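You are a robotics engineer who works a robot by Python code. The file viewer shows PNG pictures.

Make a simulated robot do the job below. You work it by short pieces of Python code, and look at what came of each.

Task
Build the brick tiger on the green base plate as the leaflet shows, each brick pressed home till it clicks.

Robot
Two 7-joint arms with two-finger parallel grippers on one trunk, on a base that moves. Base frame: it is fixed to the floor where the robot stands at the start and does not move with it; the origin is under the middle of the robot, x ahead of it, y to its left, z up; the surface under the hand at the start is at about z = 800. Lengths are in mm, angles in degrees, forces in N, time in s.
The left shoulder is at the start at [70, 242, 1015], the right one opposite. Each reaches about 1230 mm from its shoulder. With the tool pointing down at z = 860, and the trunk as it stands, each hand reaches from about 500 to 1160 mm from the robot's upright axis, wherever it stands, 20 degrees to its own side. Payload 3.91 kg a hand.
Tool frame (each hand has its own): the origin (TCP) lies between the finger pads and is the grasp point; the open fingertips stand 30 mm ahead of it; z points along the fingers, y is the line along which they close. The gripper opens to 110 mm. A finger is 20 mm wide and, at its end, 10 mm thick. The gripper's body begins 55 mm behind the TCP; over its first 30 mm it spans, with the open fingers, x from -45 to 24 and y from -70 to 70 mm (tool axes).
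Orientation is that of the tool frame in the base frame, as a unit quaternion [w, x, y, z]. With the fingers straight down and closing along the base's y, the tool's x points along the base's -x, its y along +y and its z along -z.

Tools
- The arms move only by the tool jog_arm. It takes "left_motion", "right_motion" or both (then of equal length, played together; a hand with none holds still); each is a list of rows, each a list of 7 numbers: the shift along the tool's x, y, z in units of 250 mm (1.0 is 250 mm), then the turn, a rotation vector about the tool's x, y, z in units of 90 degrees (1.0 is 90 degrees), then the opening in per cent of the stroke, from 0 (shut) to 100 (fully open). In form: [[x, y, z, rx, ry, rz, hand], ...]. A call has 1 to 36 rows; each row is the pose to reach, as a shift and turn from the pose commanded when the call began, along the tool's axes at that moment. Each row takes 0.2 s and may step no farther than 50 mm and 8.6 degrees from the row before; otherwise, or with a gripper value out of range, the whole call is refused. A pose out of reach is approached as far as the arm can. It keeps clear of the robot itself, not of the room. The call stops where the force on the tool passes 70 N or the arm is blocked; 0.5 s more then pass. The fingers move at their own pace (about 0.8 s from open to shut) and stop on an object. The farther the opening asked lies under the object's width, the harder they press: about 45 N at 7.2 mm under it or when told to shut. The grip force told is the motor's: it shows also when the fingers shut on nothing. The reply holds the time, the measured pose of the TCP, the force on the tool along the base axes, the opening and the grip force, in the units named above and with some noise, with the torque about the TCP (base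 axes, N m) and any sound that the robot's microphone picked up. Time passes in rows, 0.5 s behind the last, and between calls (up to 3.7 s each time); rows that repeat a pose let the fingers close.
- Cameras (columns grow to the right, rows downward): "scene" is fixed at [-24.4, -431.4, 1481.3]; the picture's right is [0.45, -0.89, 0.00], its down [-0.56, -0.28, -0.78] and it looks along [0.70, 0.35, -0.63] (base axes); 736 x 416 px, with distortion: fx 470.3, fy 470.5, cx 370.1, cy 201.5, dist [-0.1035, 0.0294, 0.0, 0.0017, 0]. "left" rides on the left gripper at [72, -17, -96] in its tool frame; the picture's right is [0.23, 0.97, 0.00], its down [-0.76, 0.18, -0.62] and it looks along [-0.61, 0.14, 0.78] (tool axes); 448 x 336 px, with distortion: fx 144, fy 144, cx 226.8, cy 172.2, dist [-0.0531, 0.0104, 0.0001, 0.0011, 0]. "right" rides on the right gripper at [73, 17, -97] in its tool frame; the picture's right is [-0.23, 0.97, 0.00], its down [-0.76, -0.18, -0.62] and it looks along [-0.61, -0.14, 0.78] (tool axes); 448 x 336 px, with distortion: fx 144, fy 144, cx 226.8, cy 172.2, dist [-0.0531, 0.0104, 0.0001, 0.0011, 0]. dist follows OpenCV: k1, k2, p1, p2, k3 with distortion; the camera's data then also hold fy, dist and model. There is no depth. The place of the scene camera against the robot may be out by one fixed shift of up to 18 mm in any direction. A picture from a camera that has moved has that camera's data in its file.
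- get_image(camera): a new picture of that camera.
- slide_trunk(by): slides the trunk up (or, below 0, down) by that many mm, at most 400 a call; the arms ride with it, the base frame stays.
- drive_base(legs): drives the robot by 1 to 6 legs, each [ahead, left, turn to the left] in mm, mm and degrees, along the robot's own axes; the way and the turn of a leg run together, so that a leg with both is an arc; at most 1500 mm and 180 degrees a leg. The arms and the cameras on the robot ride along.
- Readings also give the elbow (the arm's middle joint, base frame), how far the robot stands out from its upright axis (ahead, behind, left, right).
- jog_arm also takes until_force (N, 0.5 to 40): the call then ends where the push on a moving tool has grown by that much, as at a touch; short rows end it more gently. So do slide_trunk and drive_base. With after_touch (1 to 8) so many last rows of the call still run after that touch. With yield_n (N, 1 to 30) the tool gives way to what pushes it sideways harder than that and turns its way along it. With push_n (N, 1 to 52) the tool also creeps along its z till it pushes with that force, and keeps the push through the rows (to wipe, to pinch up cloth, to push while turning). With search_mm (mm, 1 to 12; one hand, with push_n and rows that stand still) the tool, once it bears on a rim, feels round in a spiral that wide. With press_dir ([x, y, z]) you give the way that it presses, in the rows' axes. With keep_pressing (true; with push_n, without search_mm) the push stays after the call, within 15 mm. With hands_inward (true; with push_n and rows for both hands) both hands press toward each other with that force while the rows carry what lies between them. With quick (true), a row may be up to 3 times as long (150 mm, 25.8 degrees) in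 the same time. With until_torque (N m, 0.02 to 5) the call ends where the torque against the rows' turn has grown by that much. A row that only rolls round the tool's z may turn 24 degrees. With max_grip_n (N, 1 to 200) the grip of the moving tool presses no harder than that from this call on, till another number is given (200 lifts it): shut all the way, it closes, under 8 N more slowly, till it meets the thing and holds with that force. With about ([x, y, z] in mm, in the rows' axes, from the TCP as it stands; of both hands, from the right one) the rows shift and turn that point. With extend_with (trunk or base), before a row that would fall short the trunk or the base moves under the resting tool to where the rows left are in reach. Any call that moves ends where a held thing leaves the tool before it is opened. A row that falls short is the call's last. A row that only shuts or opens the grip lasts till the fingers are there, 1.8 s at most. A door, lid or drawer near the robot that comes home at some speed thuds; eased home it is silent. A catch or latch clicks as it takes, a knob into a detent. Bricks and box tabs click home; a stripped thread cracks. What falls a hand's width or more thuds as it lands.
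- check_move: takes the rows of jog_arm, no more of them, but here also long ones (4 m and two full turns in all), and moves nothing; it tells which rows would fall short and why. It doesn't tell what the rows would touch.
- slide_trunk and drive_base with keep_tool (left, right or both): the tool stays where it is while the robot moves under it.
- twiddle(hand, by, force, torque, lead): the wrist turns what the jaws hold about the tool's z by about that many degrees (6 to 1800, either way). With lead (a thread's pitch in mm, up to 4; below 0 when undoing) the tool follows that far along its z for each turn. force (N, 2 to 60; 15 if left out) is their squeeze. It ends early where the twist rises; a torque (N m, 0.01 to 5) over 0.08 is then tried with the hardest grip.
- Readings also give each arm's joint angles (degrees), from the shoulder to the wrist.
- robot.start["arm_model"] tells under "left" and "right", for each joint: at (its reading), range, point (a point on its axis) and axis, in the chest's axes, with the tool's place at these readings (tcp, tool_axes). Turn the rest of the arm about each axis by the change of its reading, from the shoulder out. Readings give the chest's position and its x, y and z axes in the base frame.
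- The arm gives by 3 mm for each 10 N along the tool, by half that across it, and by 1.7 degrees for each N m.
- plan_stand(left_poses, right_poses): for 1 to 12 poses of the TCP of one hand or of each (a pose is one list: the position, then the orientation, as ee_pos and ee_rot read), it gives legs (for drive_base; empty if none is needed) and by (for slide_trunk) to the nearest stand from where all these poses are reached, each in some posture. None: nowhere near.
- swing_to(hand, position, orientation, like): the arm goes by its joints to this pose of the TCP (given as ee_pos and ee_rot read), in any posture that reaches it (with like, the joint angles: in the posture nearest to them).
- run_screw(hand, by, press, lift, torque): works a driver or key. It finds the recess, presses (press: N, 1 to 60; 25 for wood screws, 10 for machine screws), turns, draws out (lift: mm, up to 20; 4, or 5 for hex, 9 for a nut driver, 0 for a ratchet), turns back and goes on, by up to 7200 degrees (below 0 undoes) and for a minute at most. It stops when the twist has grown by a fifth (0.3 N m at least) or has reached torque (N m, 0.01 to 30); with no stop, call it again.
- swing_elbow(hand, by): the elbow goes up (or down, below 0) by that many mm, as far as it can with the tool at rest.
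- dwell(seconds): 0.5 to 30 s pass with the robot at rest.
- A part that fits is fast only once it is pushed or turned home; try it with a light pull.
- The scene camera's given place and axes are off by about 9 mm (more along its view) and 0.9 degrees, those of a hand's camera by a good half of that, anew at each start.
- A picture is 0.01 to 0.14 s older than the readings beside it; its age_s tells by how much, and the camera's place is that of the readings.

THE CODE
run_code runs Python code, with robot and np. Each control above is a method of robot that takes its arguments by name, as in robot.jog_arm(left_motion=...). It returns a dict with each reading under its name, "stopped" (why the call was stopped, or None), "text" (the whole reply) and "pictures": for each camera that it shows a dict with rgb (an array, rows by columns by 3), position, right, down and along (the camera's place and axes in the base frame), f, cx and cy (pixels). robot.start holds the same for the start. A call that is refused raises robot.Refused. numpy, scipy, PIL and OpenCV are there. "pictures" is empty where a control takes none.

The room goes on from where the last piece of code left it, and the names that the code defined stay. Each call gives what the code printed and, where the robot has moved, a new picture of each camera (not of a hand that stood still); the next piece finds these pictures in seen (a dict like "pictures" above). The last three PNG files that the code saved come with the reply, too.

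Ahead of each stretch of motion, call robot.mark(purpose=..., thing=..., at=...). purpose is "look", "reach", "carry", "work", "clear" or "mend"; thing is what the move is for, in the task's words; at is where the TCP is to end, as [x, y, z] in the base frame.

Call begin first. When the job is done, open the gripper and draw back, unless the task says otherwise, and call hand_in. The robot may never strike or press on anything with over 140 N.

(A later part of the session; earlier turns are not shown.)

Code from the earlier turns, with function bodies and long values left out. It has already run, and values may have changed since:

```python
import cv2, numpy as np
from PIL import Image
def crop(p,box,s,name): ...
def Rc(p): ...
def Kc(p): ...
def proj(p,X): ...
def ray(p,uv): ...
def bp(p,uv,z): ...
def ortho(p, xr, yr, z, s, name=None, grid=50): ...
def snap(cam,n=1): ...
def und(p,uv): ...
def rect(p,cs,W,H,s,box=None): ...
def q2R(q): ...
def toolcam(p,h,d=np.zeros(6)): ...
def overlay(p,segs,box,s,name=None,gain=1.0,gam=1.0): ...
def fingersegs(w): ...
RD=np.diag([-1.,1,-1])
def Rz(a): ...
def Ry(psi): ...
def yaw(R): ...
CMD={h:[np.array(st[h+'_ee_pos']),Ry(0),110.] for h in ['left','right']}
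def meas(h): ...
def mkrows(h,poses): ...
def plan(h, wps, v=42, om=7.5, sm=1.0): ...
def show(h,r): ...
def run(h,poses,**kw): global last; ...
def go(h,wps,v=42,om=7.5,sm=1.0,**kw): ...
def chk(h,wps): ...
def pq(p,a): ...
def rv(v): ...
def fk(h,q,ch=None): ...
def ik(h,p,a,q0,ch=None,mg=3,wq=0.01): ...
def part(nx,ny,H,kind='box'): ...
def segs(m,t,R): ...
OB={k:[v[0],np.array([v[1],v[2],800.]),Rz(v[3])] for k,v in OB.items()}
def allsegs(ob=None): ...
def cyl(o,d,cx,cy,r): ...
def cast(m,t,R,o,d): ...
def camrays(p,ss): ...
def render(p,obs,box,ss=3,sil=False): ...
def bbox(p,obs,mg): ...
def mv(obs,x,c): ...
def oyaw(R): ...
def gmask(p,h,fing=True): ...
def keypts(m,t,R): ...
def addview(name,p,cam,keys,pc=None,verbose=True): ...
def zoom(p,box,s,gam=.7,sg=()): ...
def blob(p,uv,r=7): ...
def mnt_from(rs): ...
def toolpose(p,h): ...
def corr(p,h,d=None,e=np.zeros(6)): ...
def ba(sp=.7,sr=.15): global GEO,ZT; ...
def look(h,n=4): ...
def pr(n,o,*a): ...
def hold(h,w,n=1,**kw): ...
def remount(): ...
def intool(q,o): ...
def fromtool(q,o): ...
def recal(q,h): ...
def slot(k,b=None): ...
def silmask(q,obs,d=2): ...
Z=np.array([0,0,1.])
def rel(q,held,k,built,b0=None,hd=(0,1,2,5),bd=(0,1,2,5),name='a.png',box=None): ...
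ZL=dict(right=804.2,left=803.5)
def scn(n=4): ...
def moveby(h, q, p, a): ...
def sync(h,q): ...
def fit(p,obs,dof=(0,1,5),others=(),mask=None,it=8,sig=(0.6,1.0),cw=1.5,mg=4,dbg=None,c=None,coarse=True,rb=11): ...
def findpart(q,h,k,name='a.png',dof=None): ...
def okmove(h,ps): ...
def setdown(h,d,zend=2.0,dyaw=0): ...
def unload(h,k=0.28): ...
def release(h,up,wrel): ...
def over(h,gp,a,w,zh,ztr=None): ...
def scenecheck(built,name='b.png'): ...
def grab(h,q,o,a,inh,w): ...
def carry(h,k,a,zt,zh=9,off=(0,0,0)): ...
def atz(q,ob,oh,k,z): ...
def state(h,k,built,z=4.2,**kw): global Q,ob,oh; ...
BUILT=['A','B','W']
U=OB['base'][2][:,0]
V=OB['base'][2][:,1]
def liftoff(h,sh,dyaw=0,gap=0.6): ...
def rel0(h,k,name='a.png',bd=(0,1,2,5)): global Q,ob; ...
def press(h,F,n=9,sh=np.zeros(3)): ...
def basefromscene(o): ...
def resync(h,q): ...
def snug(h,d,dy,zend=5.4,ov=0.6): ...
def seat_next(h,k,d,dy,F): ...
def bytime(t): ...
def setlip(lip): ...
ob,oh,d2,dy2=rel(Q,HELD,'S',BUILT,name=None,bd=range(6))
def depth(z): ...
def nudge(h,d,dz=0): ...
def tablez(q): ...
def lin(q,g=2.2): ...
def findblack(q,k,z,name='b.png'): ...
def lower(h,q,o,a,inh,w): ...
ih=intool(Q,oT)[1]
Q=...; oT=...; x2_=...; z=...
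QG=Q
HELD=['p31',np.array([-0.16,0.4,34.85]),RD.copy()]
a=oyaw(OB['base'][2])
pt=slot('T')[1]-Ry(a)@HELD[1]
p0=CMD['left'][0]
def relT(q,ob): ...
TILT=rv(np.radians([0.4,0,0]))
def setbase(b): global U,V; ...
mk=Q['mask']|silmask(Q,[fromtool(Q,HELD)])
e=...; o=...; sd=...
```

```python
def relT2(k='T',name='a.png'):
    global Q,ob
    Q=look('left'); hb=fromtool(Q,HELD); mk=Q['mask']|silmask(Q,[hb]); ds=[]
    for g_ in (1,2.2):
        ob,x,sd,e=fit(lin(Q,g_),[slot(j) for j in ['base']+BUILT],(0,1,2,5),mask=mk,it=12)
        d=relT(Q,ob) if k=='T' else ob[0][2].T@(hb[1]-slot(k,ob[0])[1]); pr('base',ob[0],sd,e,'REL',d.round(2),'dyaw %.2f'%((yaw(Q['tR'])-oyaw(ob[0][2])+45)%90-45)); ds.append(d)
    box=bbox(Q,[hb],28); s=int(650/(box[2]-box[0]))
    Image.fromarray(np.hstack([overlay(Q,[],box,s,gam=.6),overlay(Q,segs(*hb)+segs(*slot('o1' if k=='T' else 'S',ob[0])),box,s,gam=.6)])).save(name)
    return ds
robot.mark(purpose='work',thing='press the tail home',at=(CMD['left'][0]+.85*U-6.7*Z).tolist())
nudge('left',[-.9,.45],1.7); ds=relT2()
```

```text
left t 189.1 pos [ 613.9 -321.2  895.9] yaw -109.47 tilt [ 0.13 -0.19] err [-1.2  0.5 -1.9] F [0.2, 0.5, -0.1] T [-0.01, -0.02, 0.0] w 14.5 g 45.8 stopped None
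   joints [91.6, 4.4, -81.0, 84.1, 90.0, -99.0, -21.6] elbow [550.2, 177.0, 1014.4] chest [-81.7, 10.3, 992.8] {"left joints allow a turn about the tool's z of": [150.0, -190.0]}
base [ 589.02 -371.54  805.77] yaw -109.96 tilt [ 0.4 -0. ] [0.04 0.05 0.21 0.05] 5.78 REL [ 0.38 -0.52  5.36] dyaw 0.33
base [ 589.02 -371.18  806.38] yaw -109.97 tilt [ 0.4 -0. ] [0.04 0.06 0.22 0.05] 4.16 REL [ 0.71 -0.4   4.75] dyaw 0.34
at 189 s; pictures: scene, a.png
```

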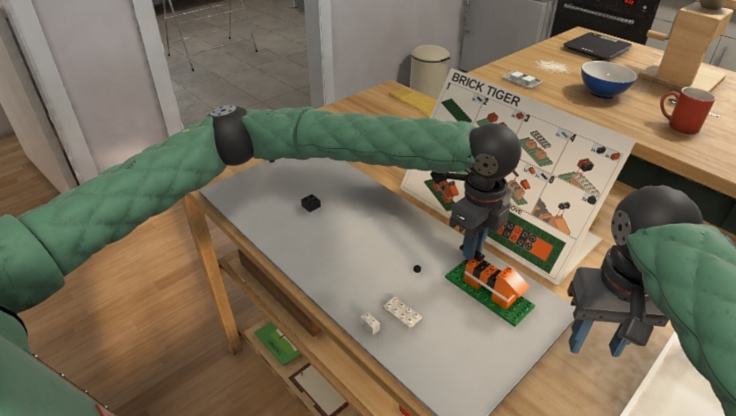

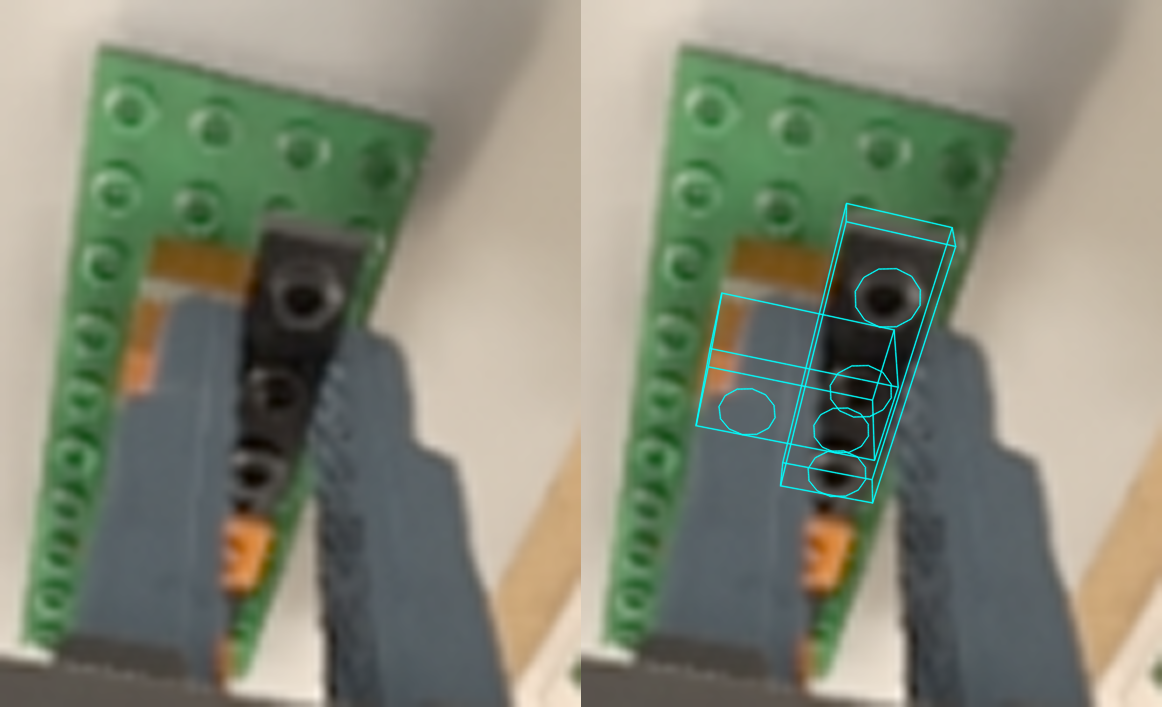

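```python
nudge('left',[.5,-.4],0); ds=relT2(); d=np.mean(ds,0)
if np.abs(d[:2]).max()<.35:
    nudge('left',d*.5,d[2]-2.4); ds=relT2()
```

```text
left t 189.6 pos [ 613.9 -321.2  896. ] yaw -109.47 tilt [ 0.13 -0.19] err [-1.8  0.2 -1.8] F [0.4, 0.1, -0.5] T [-0.02, 0.01, 0.04] w 14.5 g 45.0 stopped None
   joints [91.6, 4.4, -81.0, 84.1, 90.0, -99.0, -21.6] elbow [550.2, 177.0, 1014.4] chest [-81.7, 10.3, 992.8] {"left joints allow a turn about the tool's z of": [150.0, -190.0]}
base [ 589.1  -371.51  805.76] yaw -109.96 tilt [ 0.4 -0. ] [0.04 0.05 0.2  0.05] 5.52 REL [ 0.33 -0.53  5.49] dyaw 0.32
base [ 589.1  -371.15  806.33] yaw -109.97 tilt [ 0.4 -0. ] [0.04 0.06 0.21 0.05] 3.86 REL [ 0.67 -0.41  4.93] dyaw 0.32
at 190 s; pictures: scene, a.png
```

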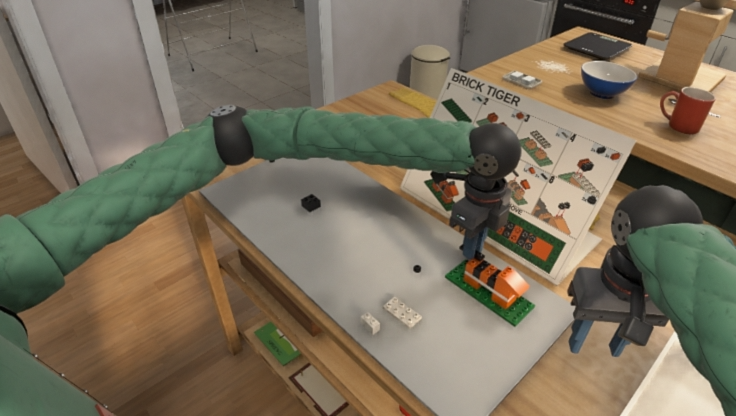

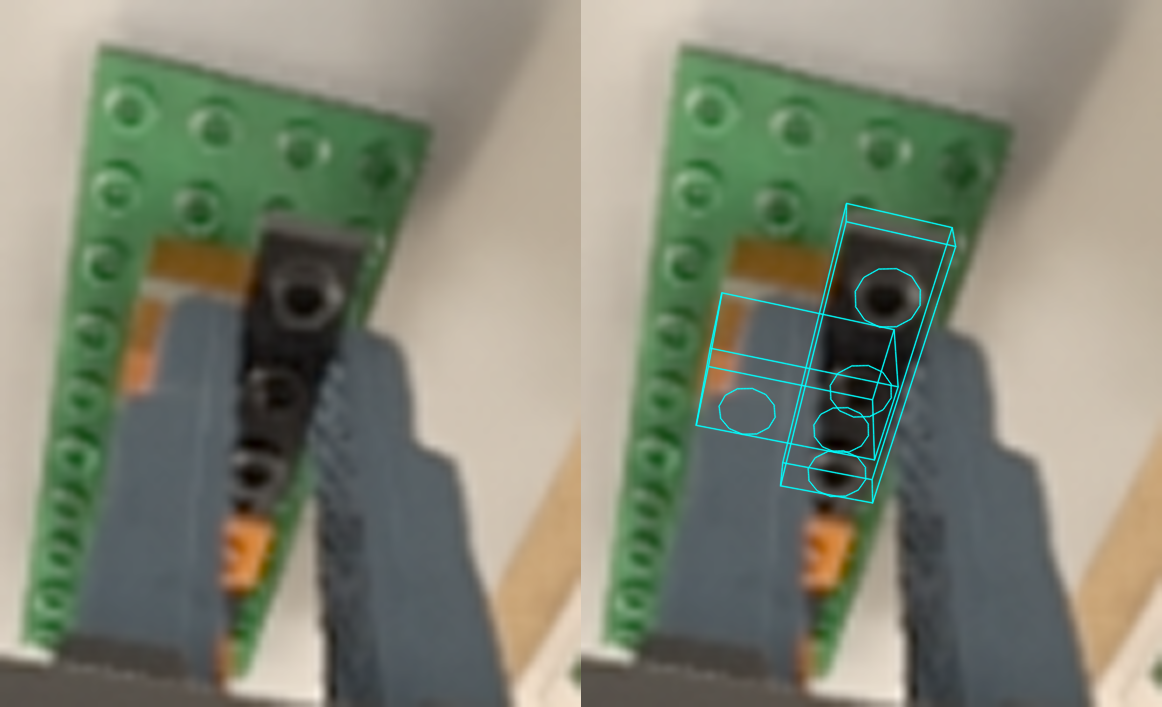

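```python
nudge('left',[.4,-.35],0); ds=relT2(); d=np.mean(ds,0)
if np.abs(d[:2]).max()<.4:
    nudge('left',d*.5,d[2]-2.4); ds=relT2()
```

```text
left t 190.2 pos [ 614.4 -322.5  896.9] yaw -109.47 tilt [ 0.13 -0.19] err [-1.8 -1.4 -0.9] F [-0.1, -0.5, 0.7] T [0.01, 0.0, 0.01] w 14.5 g 44.5 stopped None
   joints [91.6, 4.4, -81.0, 84.0, 90.0, -99.0, -21.7] elbow [550.2, 177.0, 1014.4] chest [-81.7, 10.4, 992.8] {"left joints allow a turn about the tool's z of": [140.0, -190.0]}
base [ 590.8  -371.54  804.67] yaw -109.86 tilt [0.4 0. ] [0.04 0.05 0.21 0.05] 5.6 REL [-0.37  0.19  5.9 ] dyaw 0.32
base [ 590.76 -371.25  805.08] yaw -109.88 tilt [0.4 0. ] [0.04 0.06 0.23 0.05] 4.0 REL [-0.11  0.32  5.49] dyaw 0.34
left t 190.7 pos [ 615.9 -321.2  894.5] yaw -109.47 tilt [ 0.04 -0.25] err [-0.1  0.   0. ] F [-0.8, 0.3, 3.0] T [-0.06, -0.03, 0.01] w 14.5 g 45.0 stopped None
   joints [91.4, 4.4, -81.1, 84.0, 89.8, -98.9, -21.8] elbow [551.1, 175.0, 1008.9] chest [-81.8, 10.5, 992.9] {"left joints allow a turn about the tool's z of": [140.0, -190.0]}
base [ 589.88 -371.85  805.31] yaw -109.93 tilt [ 0.4 -0. ] [0.04 0.05 0.22 0.05] 5.82 REL [-0.9   0.05  3.71] dyaw 0.40
base [ 589.83 -371.52  805.91] yaw -109.97 tilt [ 0.4 -0. ] [0.04 0.06 0.23 0.05] 3.92 REL [-0.6   0.18  3.11] dyaw 0.44
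at 191 s; pictures: scene, a.png
```

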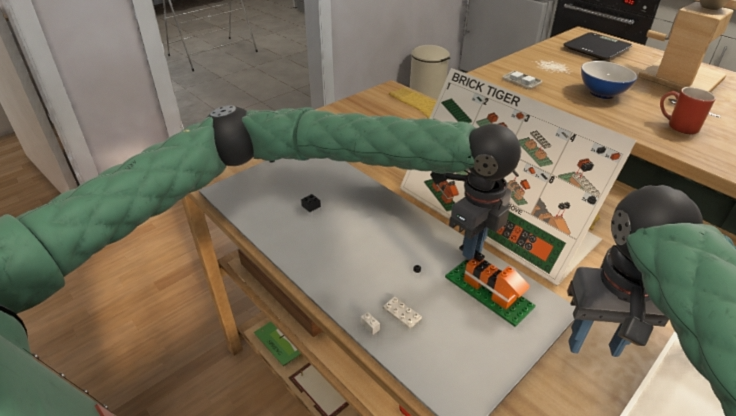

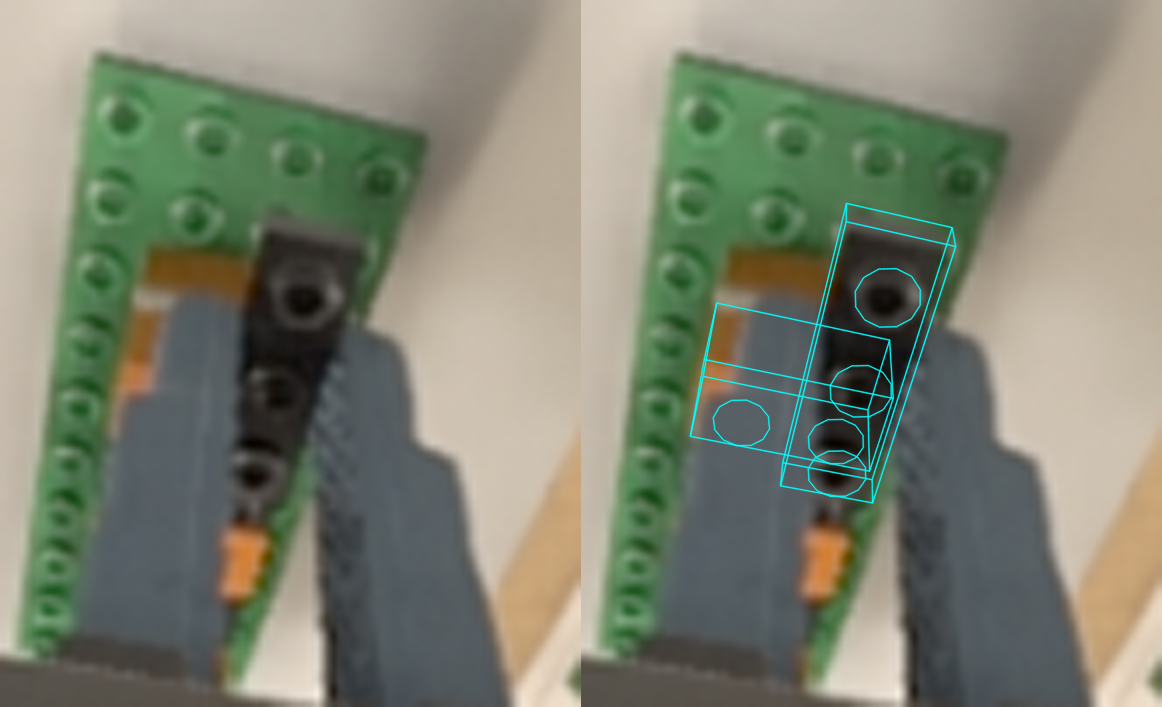

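```python
def hop(h,d,up=2.6):
    p=CMD[h][0]; R=CMD[h][1]; s=-d[0]*U-d[1]*V
    return run(h,[(p+up*Z+s*.5,R,0),(p+up*Z+s,R,0),(p+up*.5*Z+s,R,0),(p+s,R,0),(p+s,R,0)])
hop('left',[-0.9,0.05]); ds=relT2()
```

```text
left t 191.8 pos [ 615.2 -321.9  894.4] yaw -109.47 tilt [ 0.04 -0.25] err [-0.4  0.1 -0.1] F [-0.1, 0.1, 0.9] T [0.02, 0.05, -0.02] w 14.5 g 44.7 stopped None
   joints [91.4, 4.4, -81.0, 84.1, 89.8, -98.9, -21.7] elbow [551.7, 177.2, 1012.3] chest [-81.9, 10.4, 992.9] {"left joints allow a turn about the tool's z of": [150.0, -190.0]}
base [ 588.66 -374.35  805.44] yaw -109.90 tilt [ 0.4 -0. ] [0.04 0.05 0.21 0.05] 5.78 REL [-0.98  0.11  3.49] dyaw 0.29
base [ 588.67 -373.98  806.16] yaw -109.92 tilt [ 0.4 -0. ] [0.04 0.06 0.23 0.05] 3.97 REL [-0.63  0.22  2.77] dyaw 0.30
at 192 s; pictures: scene, a.png
```

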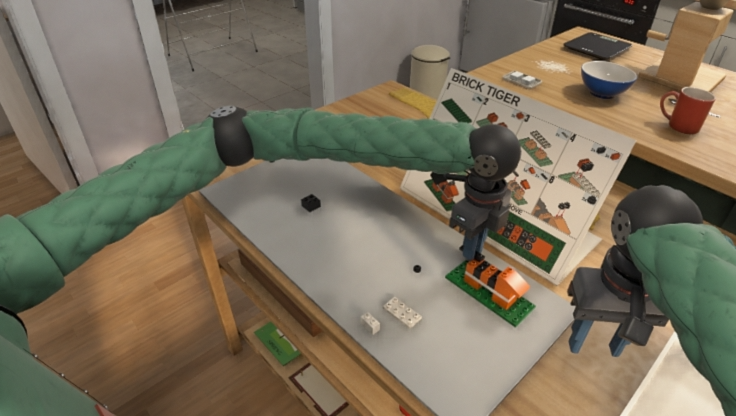

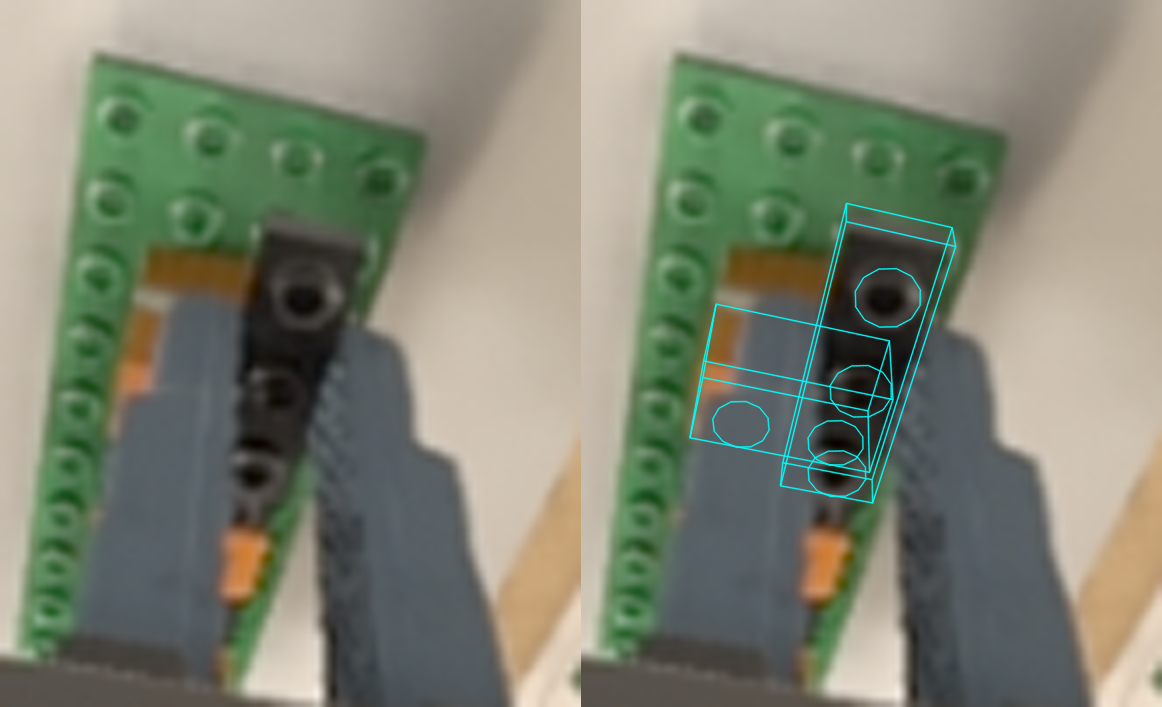

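```python
r=press('left',14,8); ds=relT2()
```

```text
left t 193.6 pos [ 615.6 -322.6  891. ] yaw -109.54 tilt [-0.19 -0.13] err [-0.  -0.6 -3.5] F [0.3, -1.7, 13.1] T [-0.1, 0.07, 0.02] w 14.5 g 45.0 stopped None
   joints [91.0, 4.5, -81.0, 84.1, 89.6, -98.6, -21.8] elbow [551.8, 174.9, 1009.8] chest [-81.5, 10.3, 993.5] {'left_mean force': [0.11, -0.33, 11.03], 'right_mean force': [0.05, -0.05, 0.23], "left joints allow a turn about the tool's z of": [150.0, -190.0], 'heard': 'click'}
base [ 589.96 -372.46  806.7 ] yaw -110.05 tilt [ 0.4 -0. ] [0.04 0.05 0.2  0.05] 5.72 REL [-0.87  0.1   0.57] dyaw 0.46
base [ 589.97 -372.09  807.29] yaw -110.04 tilt [ 0.4 -0. ] [0.04 0.06 0.22 0.05] 4.01 REL [-0.52  0.23 -0.02] dyaw 0.45
at 194 s; pictures: scene, a.png
```

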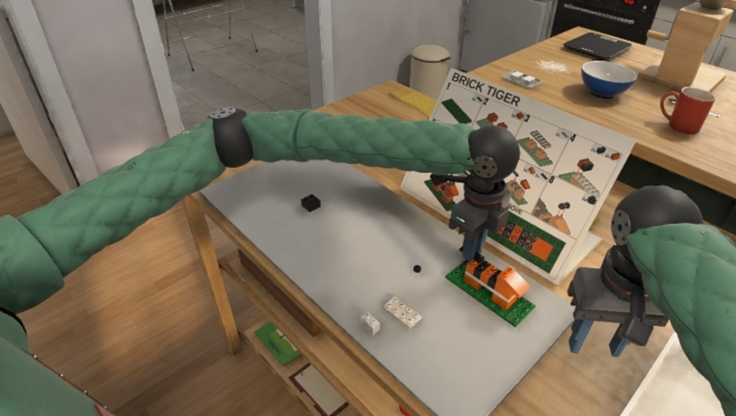

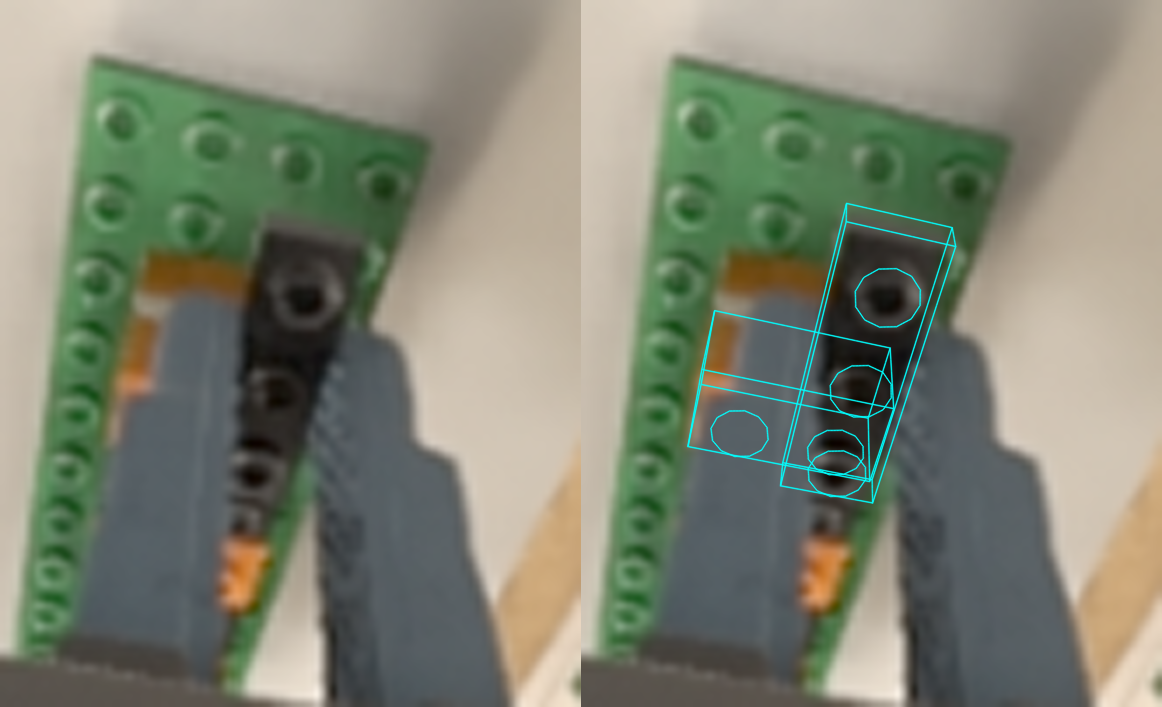

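```python
setbase(ob[0]); BUILT.append('T')
robot.mark(purpose='clear',thing='tail',at=(meas('left')[0]+24*Z).tolist())
release('left',24,27)
OB['e1']=['rnd',np.array([581,-231.8,805.9]),np.eye(3)]
a=oyaw(OB['base'][2])+90; g=OB['e1'][1]
robot.mark(purpose='reach',thing='black round plate (first ear)',at=[g[0],g[1],840.5])
run('left',okmove('left',plan('left',[([g[0],g[1],CMD['left'][0][2]-12],a-20,30,30),([g[0],g[1],852],a,30,22)],om=8)))
Q=look('left'); print(Q['tp'])
z=tablez(Q); _,x2_=findpart(Q,'left','x2',name=None); z=(z+x2_[1][2])/2; oE=findblack(Q,'e1',z,'a.png')
S6,o=scenecheck(BUILT); basefromscene(o)
```

```text
left t 195.3 pos [ 615.4 -320.7  913.1] yaw -109.54 tilt [-0.09 -0.07] err [-0.2  1.9 -1.9] F [0.0, 0.5, 0.0] T [0.01, 0.0, 0.01] w 26.7 g 0.0 stopped None
   joints [92.2, 4.3, -79.8, 83.7, 90.5, -100.1, -21.8] elbow [550.2, 175.4, 1023.6] chest [-82.0, 10.2, 992.0] {"left joints allow a turn about the tool's z of": [140.0, -190.0]}
left t 198.5 pos [ 579.6 -231.4  851.4] yaw -20.15 tilt [0. 0.] err [-1.4  0.4 -0.6] F [0.4, -0.3, 0.0] T [-0.04, 0.01, -0.01] w 29.4 g 0.1 stopped None
   joints [88.4, 14.5, -82.2, 98.9, 89.1, -97.4, 72.2] elbow [551.9, 271.3, 983.7] chest [-83.0, 11.4, 991.8] {"left joints allow a turn about the tool's z of": [240.0, -100.0]}
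[ 579.42168694 -230.52984493  852.36368466]
base [ 590.12 -371.47  805.81] yaw -109.72 tilt [0.4 0. ] [0.02 0.02 0.09 0.03] 4.86
x2 [ 471.26 -247.97  805.9 ] yaw -107.00 tilt [-0.  0.] [0.01 0.01 0.03] 5.65 intool [ 95.5  -53.7   46.45]
 free z [ 471.38 -247.85  806.61] yaw -106.98 tilt [-0.  0.] [0.01 0.01 0.07 0.03] 5.41 intool [ 95.43 -53.54  45.74]
e1 [ 581.01 -230.53  806.21] yaw 0.00 tilt [-0.  0.] [0.07 0.06] 3.4 intool [-1.53  0.46 46.15]
scene base [ 591.1  -372.17  803.86] yaw -109.36 tilt [0.4 0. ] [0.03 0.04 0.04] 3.88
at 198 s; pictures: scene, left, a.png, b.png
```

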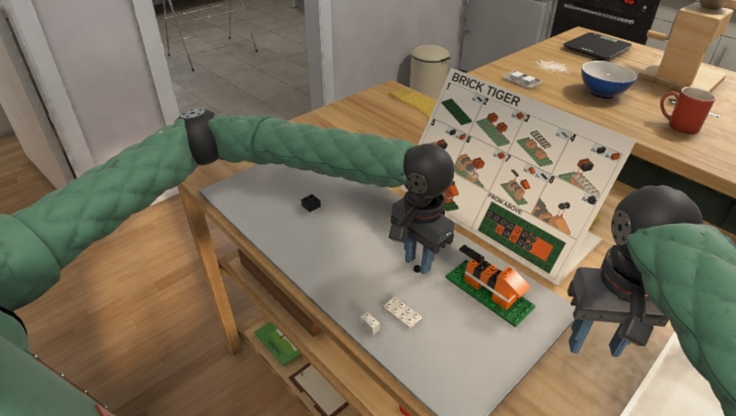

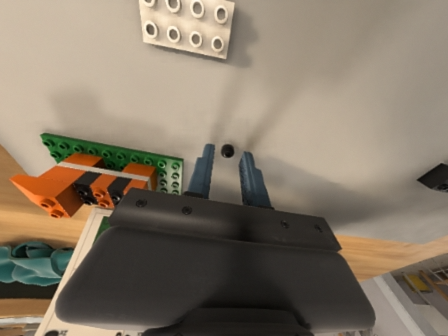

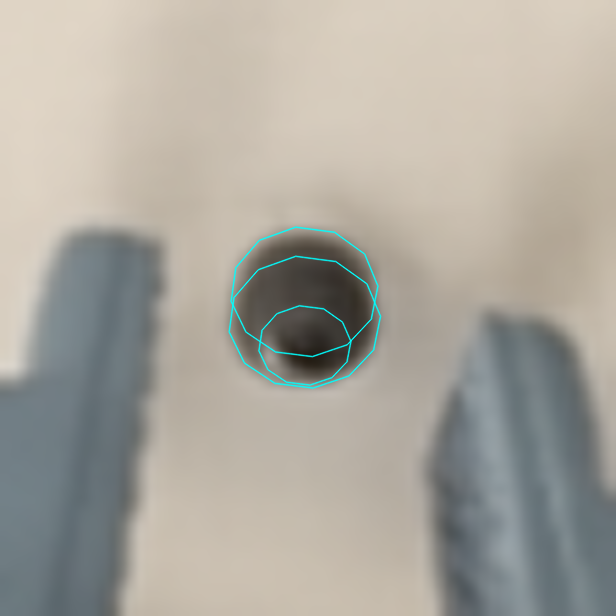

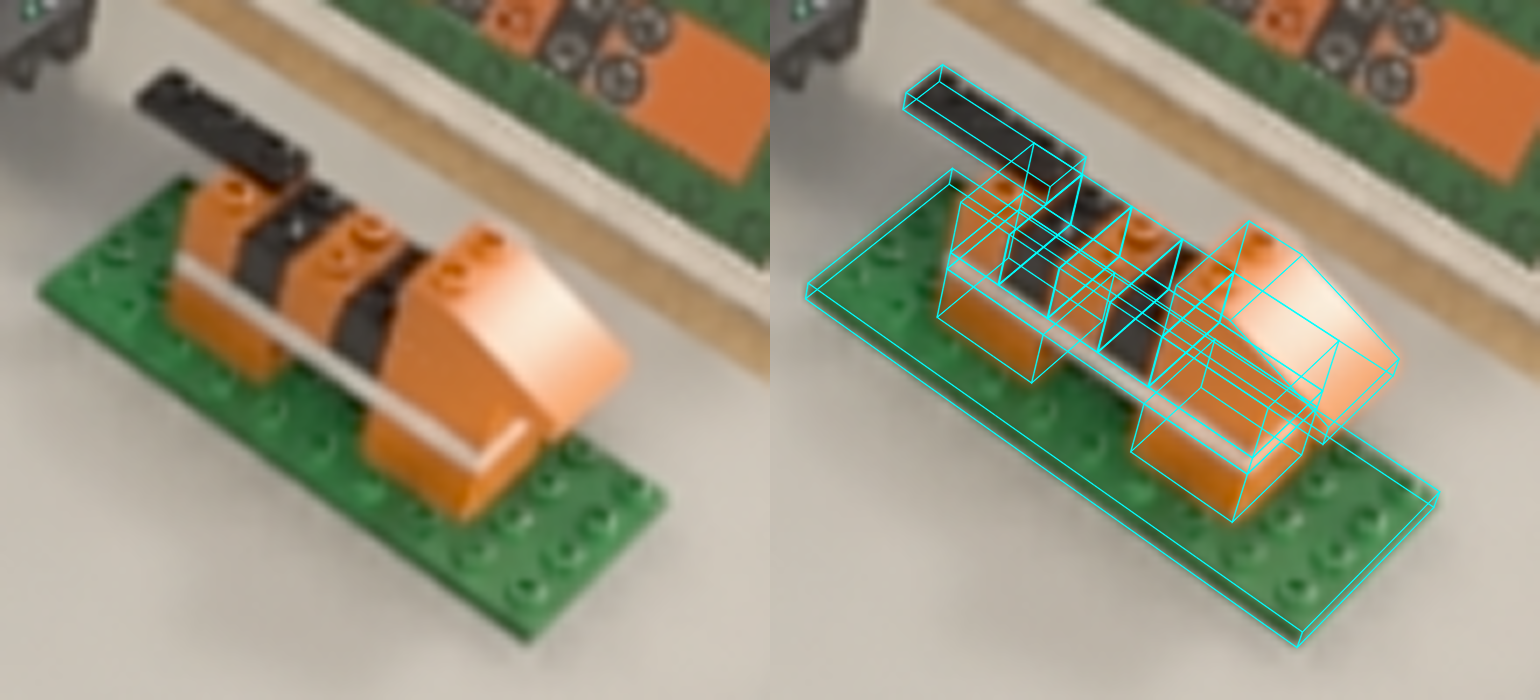

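```python
lower('left',Q,oE,a,(0,0.3,34.5),30)
def tz2(Q):
    z=tablez(Q); _,x2_=findpart(Q,'left','x2',name=None); return (z+x2_[1][2])/2
Q=look('left'); oE=findblack(Q,'e1',tz2(Q)); ih=intool(Q,oE)[1]
if 33.6<ih[2]<35.2 and abs(ih[0])<1.5:
    hold('left',0); Q=look('left'); oE=findblack(Q,'e1',tz2(Q))
```

```text
left t 199.4 pos [ 581.2 -231.4  839.6] yaw -20.15 tilt [0. 0.] err [-1.3  0.7 -0.7] F [-0.2, -0.3, -0.2] T [-0.05, -0.03, 0.0] w 29.4 g 0.0 stopped None
   joints [87.7, 14.5, -82.6, 98.8, 88.4, -96.9, 72.0] elbow [553.4, 269.4, 974.0] chest [-82.9, 11.4, 991.8] {"left joints allow a turn about the tool's z of": [240.0, -100.0]}
base [ 590.06 -372.13  804.46] yaw -109.79 tilt [ 0.4 -0. ] [0.02 0.02 0.09 0.03] 4.64
x2 [ 471.52 -248.22  805.9 ] yaw -107.04 tilt [-0.  0.] [0.01 0.01 0.03] 5.48 intool [ 96.62 -53.79  33.6 ]
 free z [ 471.41 -248.34  805.31] yaw -107.09 tilt [-0.  0.] [0.01 0.01 0.06 0.03] 5.36 intool [ 96.69 -53.94  34.19]
e1 [ 581.23 -231.29  804.88] yaw 0.00 tilt [-0.  0.] [0.08 0.08] 3.2 intool [-0.42  0.13 34.53]
left t 200.2 pos [ 581.6 -231.5  840.1] yaw -20.15 tilt [0.13 0.09] err [-0.9  0.6 -0.2] F [0.6, 0.0, -0.4] T [0.03, 0.0, -0.03] w 14.5 g 44.9 stopped None
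   joints [87.8, 14.5, -82.6, 98.7, 88.4, -96.9, 71.9] elbow [554.3, 272.5, 974.7] chest [-82.9, 11.4, 991.8] {'left_mean force': [0.27, 0.15, -0.16], 'right_mean force': [0.04, -0.05, -0.18], "left joints allow a turn about the tool's z of": [240.0, -100.0]}
base [ 589.4  -372.09  804.66] yaw -109.79 tilt [ 0.4 -0. ] [0.02 0.02 0.09 0.03] 4.66
x2 [ 470.8  -248.24  805.9 ] yaw -107.02 tilt [-0.  0.] [0.01 0.01 0.03] 5.48 intool [ 97.   -53.98  34.49]
 free z [ 470.71 -248.31  805.55] yaw -107.06 tilt [-0.  0.] [0.01 0.01 0.07 0.03] 5.42 intool [ 97.05 -54.07  34.84]
e1 [ 580.59 -231.06  805.1 ] yaw 0.00 tilt [-0.  0.] [0.11 0.15] 2.8 intool [-0.04  0.18 35.14]
at 200 s; pictures: scene, left, b.png
```

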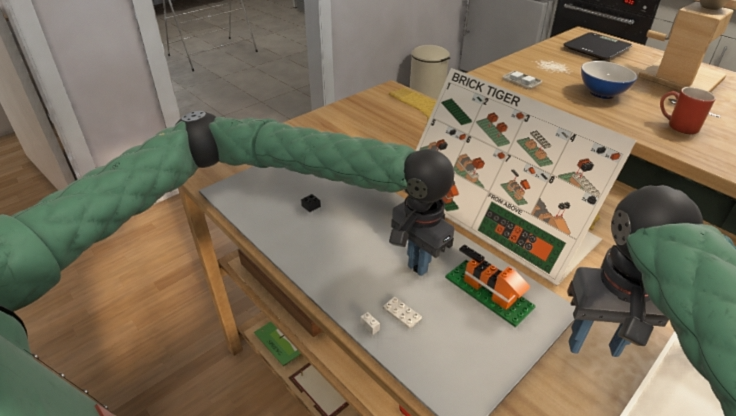

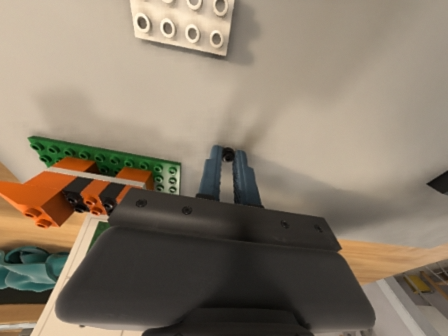

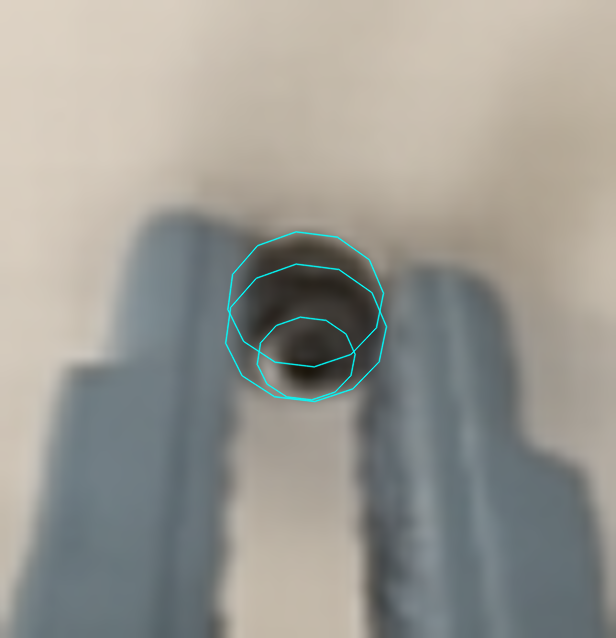

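```python
resync('left',Q); QG=Q; TILT=np.eye(3); setbase(['base',np.array([589.9,-371.9,805.4]),Rz(-109.7)])
HELD=['rnd',np.array([-0.25,0.3,35.0]),RD.copy()]
a=oyaw(OB['base'][2])+90; pt=slot('e1')[1]-Ry(a)@HELD[1]; p0=CMD['left'][0]
robot.mark(purpose='carry',thing='black round plate (first ear)',at=pt.tolist())
run('left',okmove('left',plan('left',[(p0+88*Z,None,0,28),(pt+24*Z,a,0,34),(pt+8*Z,a,0,12)])))
def relE(k,name='a.png'):
    global Q,ob
    Q=look('left'); hb=fromtool(Q,HELD); mk=Q['mask']|silmask(Q,[hb],1); ds=[]; al=[slot(j) for j in ['base']+BUILT]
    for g_ in (1,2.2):
        ob,x,sd,e=fit(lin(Q,g_),al,range(6),mask=mk,it=12,c=slot(k)[1],coarse=g_==1); al=ob
        d=ob[0][2].T@(hb[1]-slot(k,ob[0])[1]); pr('base',ob[0],sd,e,'REL',d.round(2)); ds.append(d)
    o,x,sd,e=fit(lin(Q,2.2),[hb],(0,1),others=ob,mask=Q['mask'],coarse=False); print('held',intool(Q,o[0])[1].round(2))
    box=bbox(Q,[hb],22); s=int(650/(box[2]-box[0]))
    Image.fromarray(np.hstack([overlay(Q,[],box,s,gam=.6),overlay(Q,segs(*hb)+segs(*slot('S',ob[0])),box,s,gam=.6)])).save(name)
    return np.mean(ds,0)
d=relE('e1')
```

```text
left t 203.0 pos [ 590.5 -398.1  918.5] yaw -19.70 tilt [ 0.11 -0.02] err [ 1.5 -0.7 -0.3] F [0.4, -0.1, -0.3] T [-0.04, -0.01, -0.01] w 14.5 g 45.2 stopped None
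   joints [92.9, -3.7, -80.4, 76.9, 90.3, -99.4, 69.2] elbow [533.2, 100.3, 1032.1] chest [-80.6, 10.6, 997.7] {"left joints allow a turn about the tool's z of": [240.0, -100.0]}
base [ 590.38 -371.1   804.89] yaw -109.77 tilt [0.26 0.6 ] [0.04 0.03 0.09 0.04 0.06 0.03] 5.42 REL [0.66 0.09 8.15]
base [ 590.42 -371.17  805.2 ] yaw -109.75 tilt [0.23 0.55] [0.04 0.03 0.09 0.04 0.06 0.03] 4.92 REL [0.63 0.11 7.83]
held [ 0.16  0.16 35.  ]
at 203 s; pictures: scene, left, a.png
```

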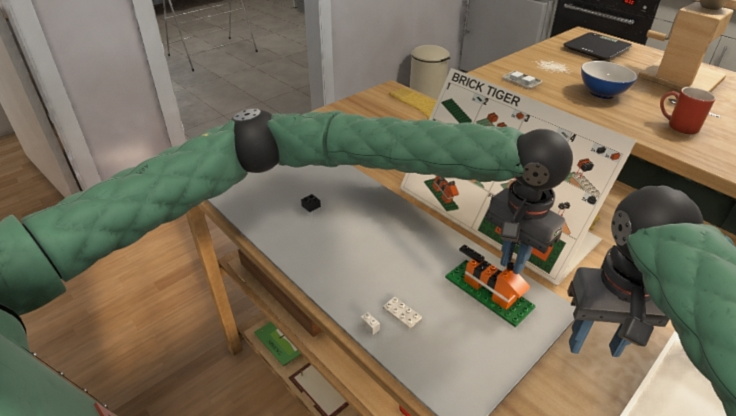

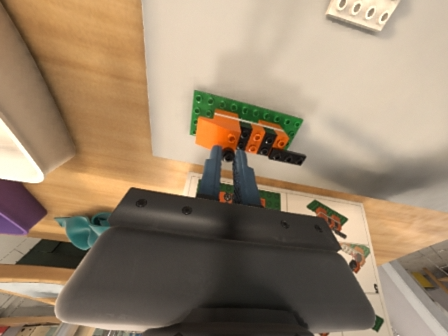

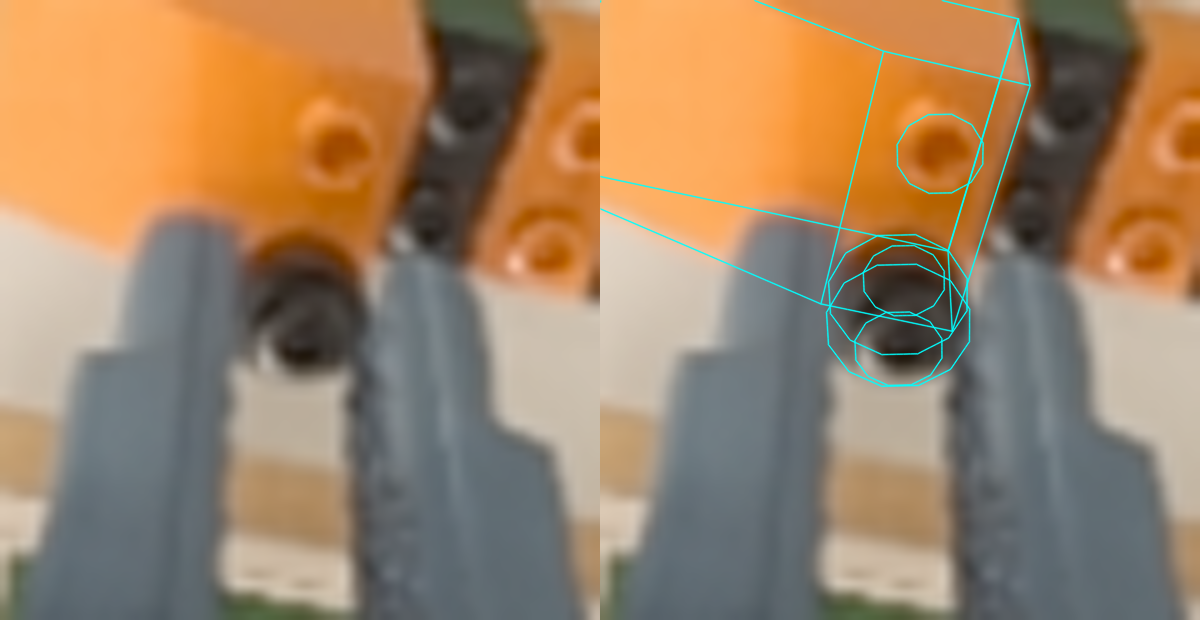

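```python
HELD[1]=np.array([-0.1,0.25,35.0])
robot.mark(purpose='work',thing='press the first ear home',at=(CMD['left'][0]-.7*U-8*Z).tolist())
setdown('left',[0.65,0,8.0],2.0); d=relE('e1')
```

```text
left t 203.8 pos [ 590.2 -396.3  913.8] yaw -19.70 tilt [0.02 0.11] err [1.  0.5 1. ] F [-0.4, 0.2, 2.4] T [0.01, 0.01, 0.0] w 14.5 g 45.1 stopped None
   joints [92.6, -3.5, -80.5, 77.0, 90.1, -99.2, 69.2] elbow [536.5, 99.3, 1030.5] chest [-80.6, 10.7, 997.7] {"left joints allow a turn about the tool's z of": [240.0, -100.0]}
base [ 591.49 -370.39  805.61] yaw -109.69 tilt [0.42 0.45] [0.04 0.03 0.09 0.04 0.06 0.03] 5.9 REL [-0.08  0.29  3.25]
base [ 591.56 -370.45  805.89] yaw -109.66 tilt [0.4  0.35] [0.04 0.03 0.09 0.04 0.06 0.03] 5.39 REL [-0.14  0.32  2.96]
held [ 0.2  0.2 35. ]
at 204 s; pictures: scene, left, a.png
```

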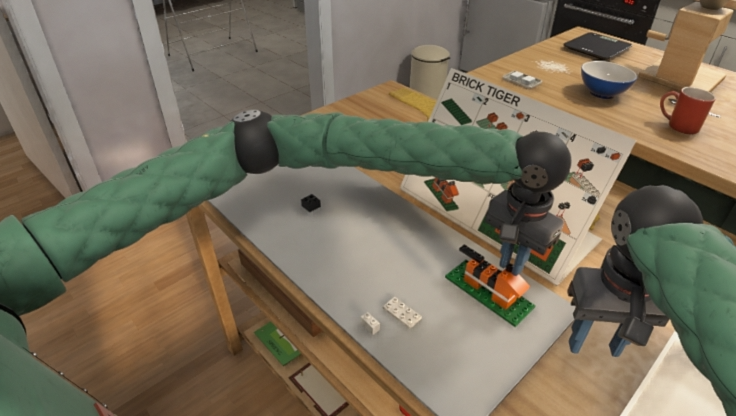

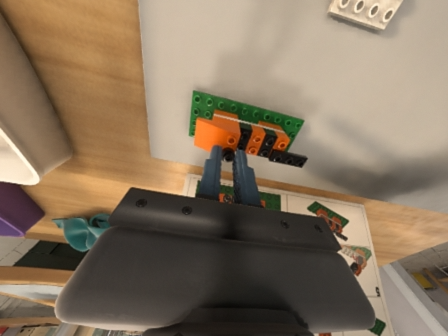

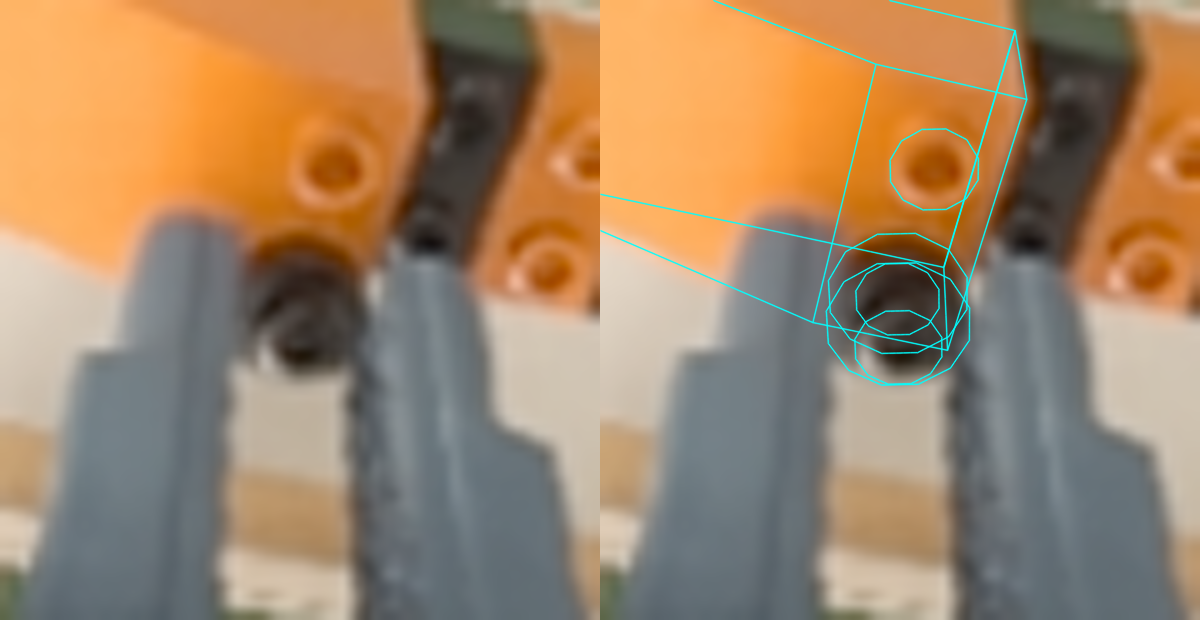

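```python
r=press('left',15,8); d=relE('e1')
```

```text
left t 205.6 pos [ 590.4 -395.6  910.6] yaw -19.70 tilt [0.13 0.09] err [ 1.2  1.2 -2.2] F [-1.0, 2.0, 16.3] T [0.1, 0.05, -0.01] w 14.5 g 45.5 stopped None
   joints [92.3, -3.6, -80.6, 76.8, 89.8, -99.2, 69.0] elbow [535.4, 101.4, 1026.1] chest [-83.7, 11.0, 996.4] {'left_mean force': [-0.38, 0.83, 11.86], 'right_mean force': [-0.01, -0.05, -0.05], "left joints allow a turn about the tool's z of": [240.0, -100.0], 'heard': 'click'}
base [ 590.58 -370.33  806.44] yaw -109.70 tilt [0.43 0.42] [0.03 0.03 0.08 0.04 0.05 0.03] 5.74 REL [-0.06  0.33  0.21]
base [ 590.66 -370.43  806.74] yaw -109.71 tilt [0.36 0.27] [0.03 0.03 0.09 0.04 0.06 0.03] 5.38 REL [-0.11  0.41 -0.12]
held [ 0.33 -0.12 35.  ]
at 206 s; pictures: scene, left, a.png
```

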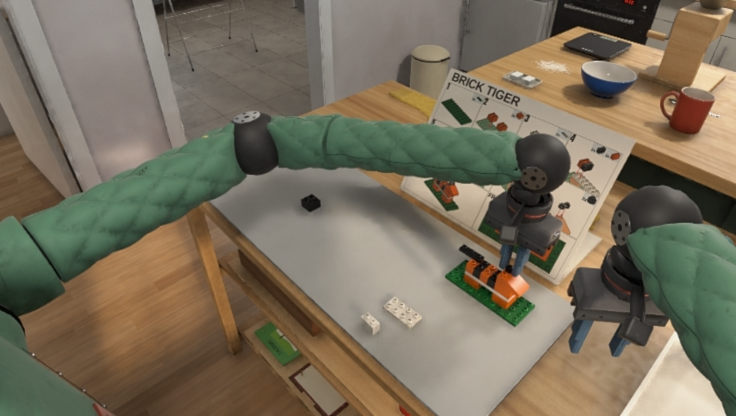

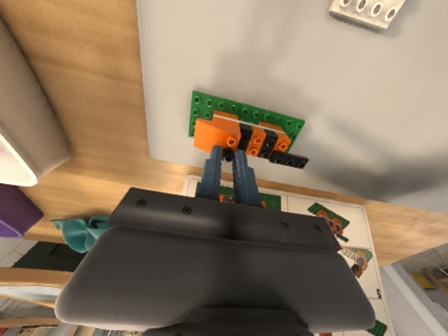

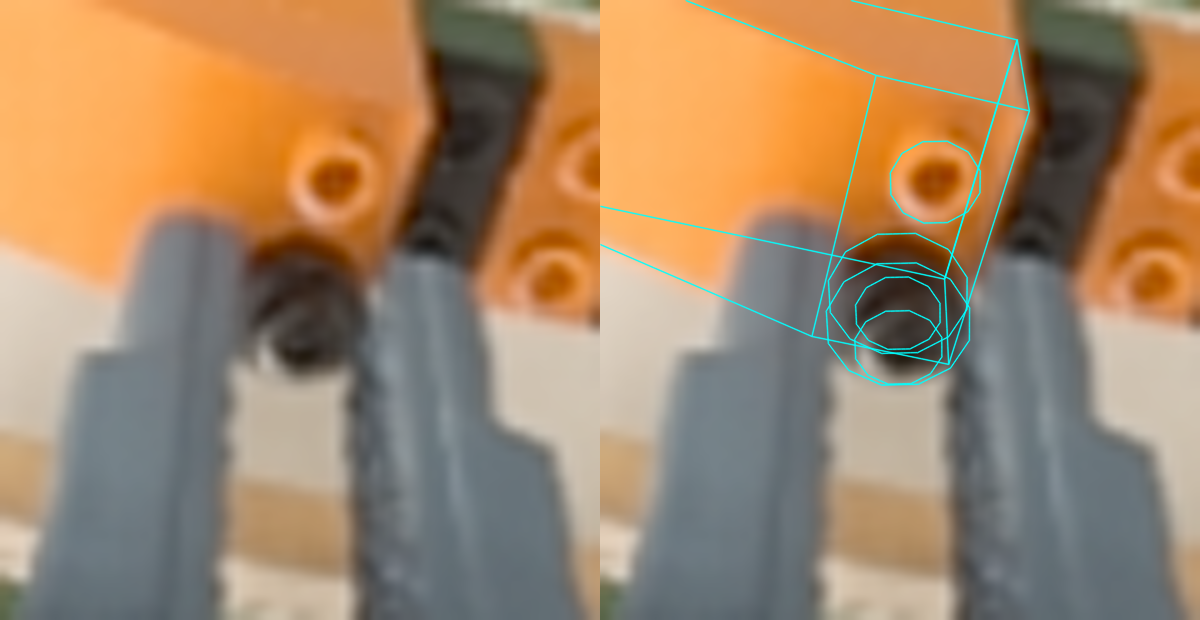

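```python
setbase(ob[0]); BUILT.append('e1'); QE1=QG
robot.mark(purpose='clear',thing='first ear',at=(meas('left')[0]+24*Z).tolist())
release('left',24,27)
OB['e2']=['rnd',np.array([761,249.2,805.9]),np.eye(3)]
a=oyaw(OB['base'][2])+90; g=OB['e2'][1]
robot.mark(purpose='reach',thing='black round plate (second ear)',at=[g[0],g[1],840.5])
over('left',g+[1,0,0],a,30,853,ztr=900)
Q=look('left'); print(Q['tp'])
def tz3(Q):
    o,x,sd,e=fit(Q,[['b22',np.array([651,56.5,805.5]),Rz(-20.7)]],(0,1,2,5),mask=Q['mask'],it=12)
    o,x,sd,e=fit(lin(Q,2.6),o,(0,1,2,5),mask=Q['mask'],coarse=False,sig=(.5,.9)); pr('x1',o[0],sd,e)
    z=805.5+(Q['tp'][2]-meas('left')[0][2])/2; print('z by readings',z); return z
oE=findblack(Q,'e2',tz3(Q),'a.png')
S6,o=scenecheck(BUILT)
```

```text
left t 207.2 pos [ 590.2 -395.6  934.7] yaw -19.58 tilt [0.13 0.09] err [-0.2  0.   0.1] F [0.4, 0.3, 0.2] T [0.0, -0.03, 0.02] w 27.0 g 0.1 stopped None
   joints [93.5, -3.8, -79.3, 76.4, 90.7, -100.7, 69.0] elbow [533.5, 101.7, 1036.6] chest [-80.7, 8.5, 997.1] {"left joints allow a turn about the tool's z of": [240.0, -100.0]}
left t 211.6 pos [760.3 248.8 852.4] yaw -19.70 tilt [0.25 0.07] err [-1.7 -0.4 -0.6] F [0.2, 0.2, -0.4] T [0.01, 0.01, -0.03] w 29.7 g 0.1 stopped None
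   joints [84.9, 54.3, -77.4, 97.8, 87.9, -98.5, 31.5] elbow [413.4, 611.3, 975.8] chest [-82.0, 14.7, 997.2] {"left joints allow a turn about the tool's z of": [200.0, -140.0]}
[759.30425581 249.15979985 853.394034  ]
x1 [648.21  43.36 790.91] yaw -29.71 tilt [-0.  0.] [0.09 0.09 0.94 0.25] 2.31
z by readings 805.9970170007284
e2 [759.82 249.2  806.  ] yaw 0.00 tilt [-0.  0.] [0.08 0.06] 2.03 intool [-0.57  0.09 47.4 ]
scene base [ 591.34 -371.95  803.86] yaw -109.55 tilt [-0.  0.] [0.03 0.03 0.04] 3.86
at 212 s; pictures: scene, left, a.png, b.png
```

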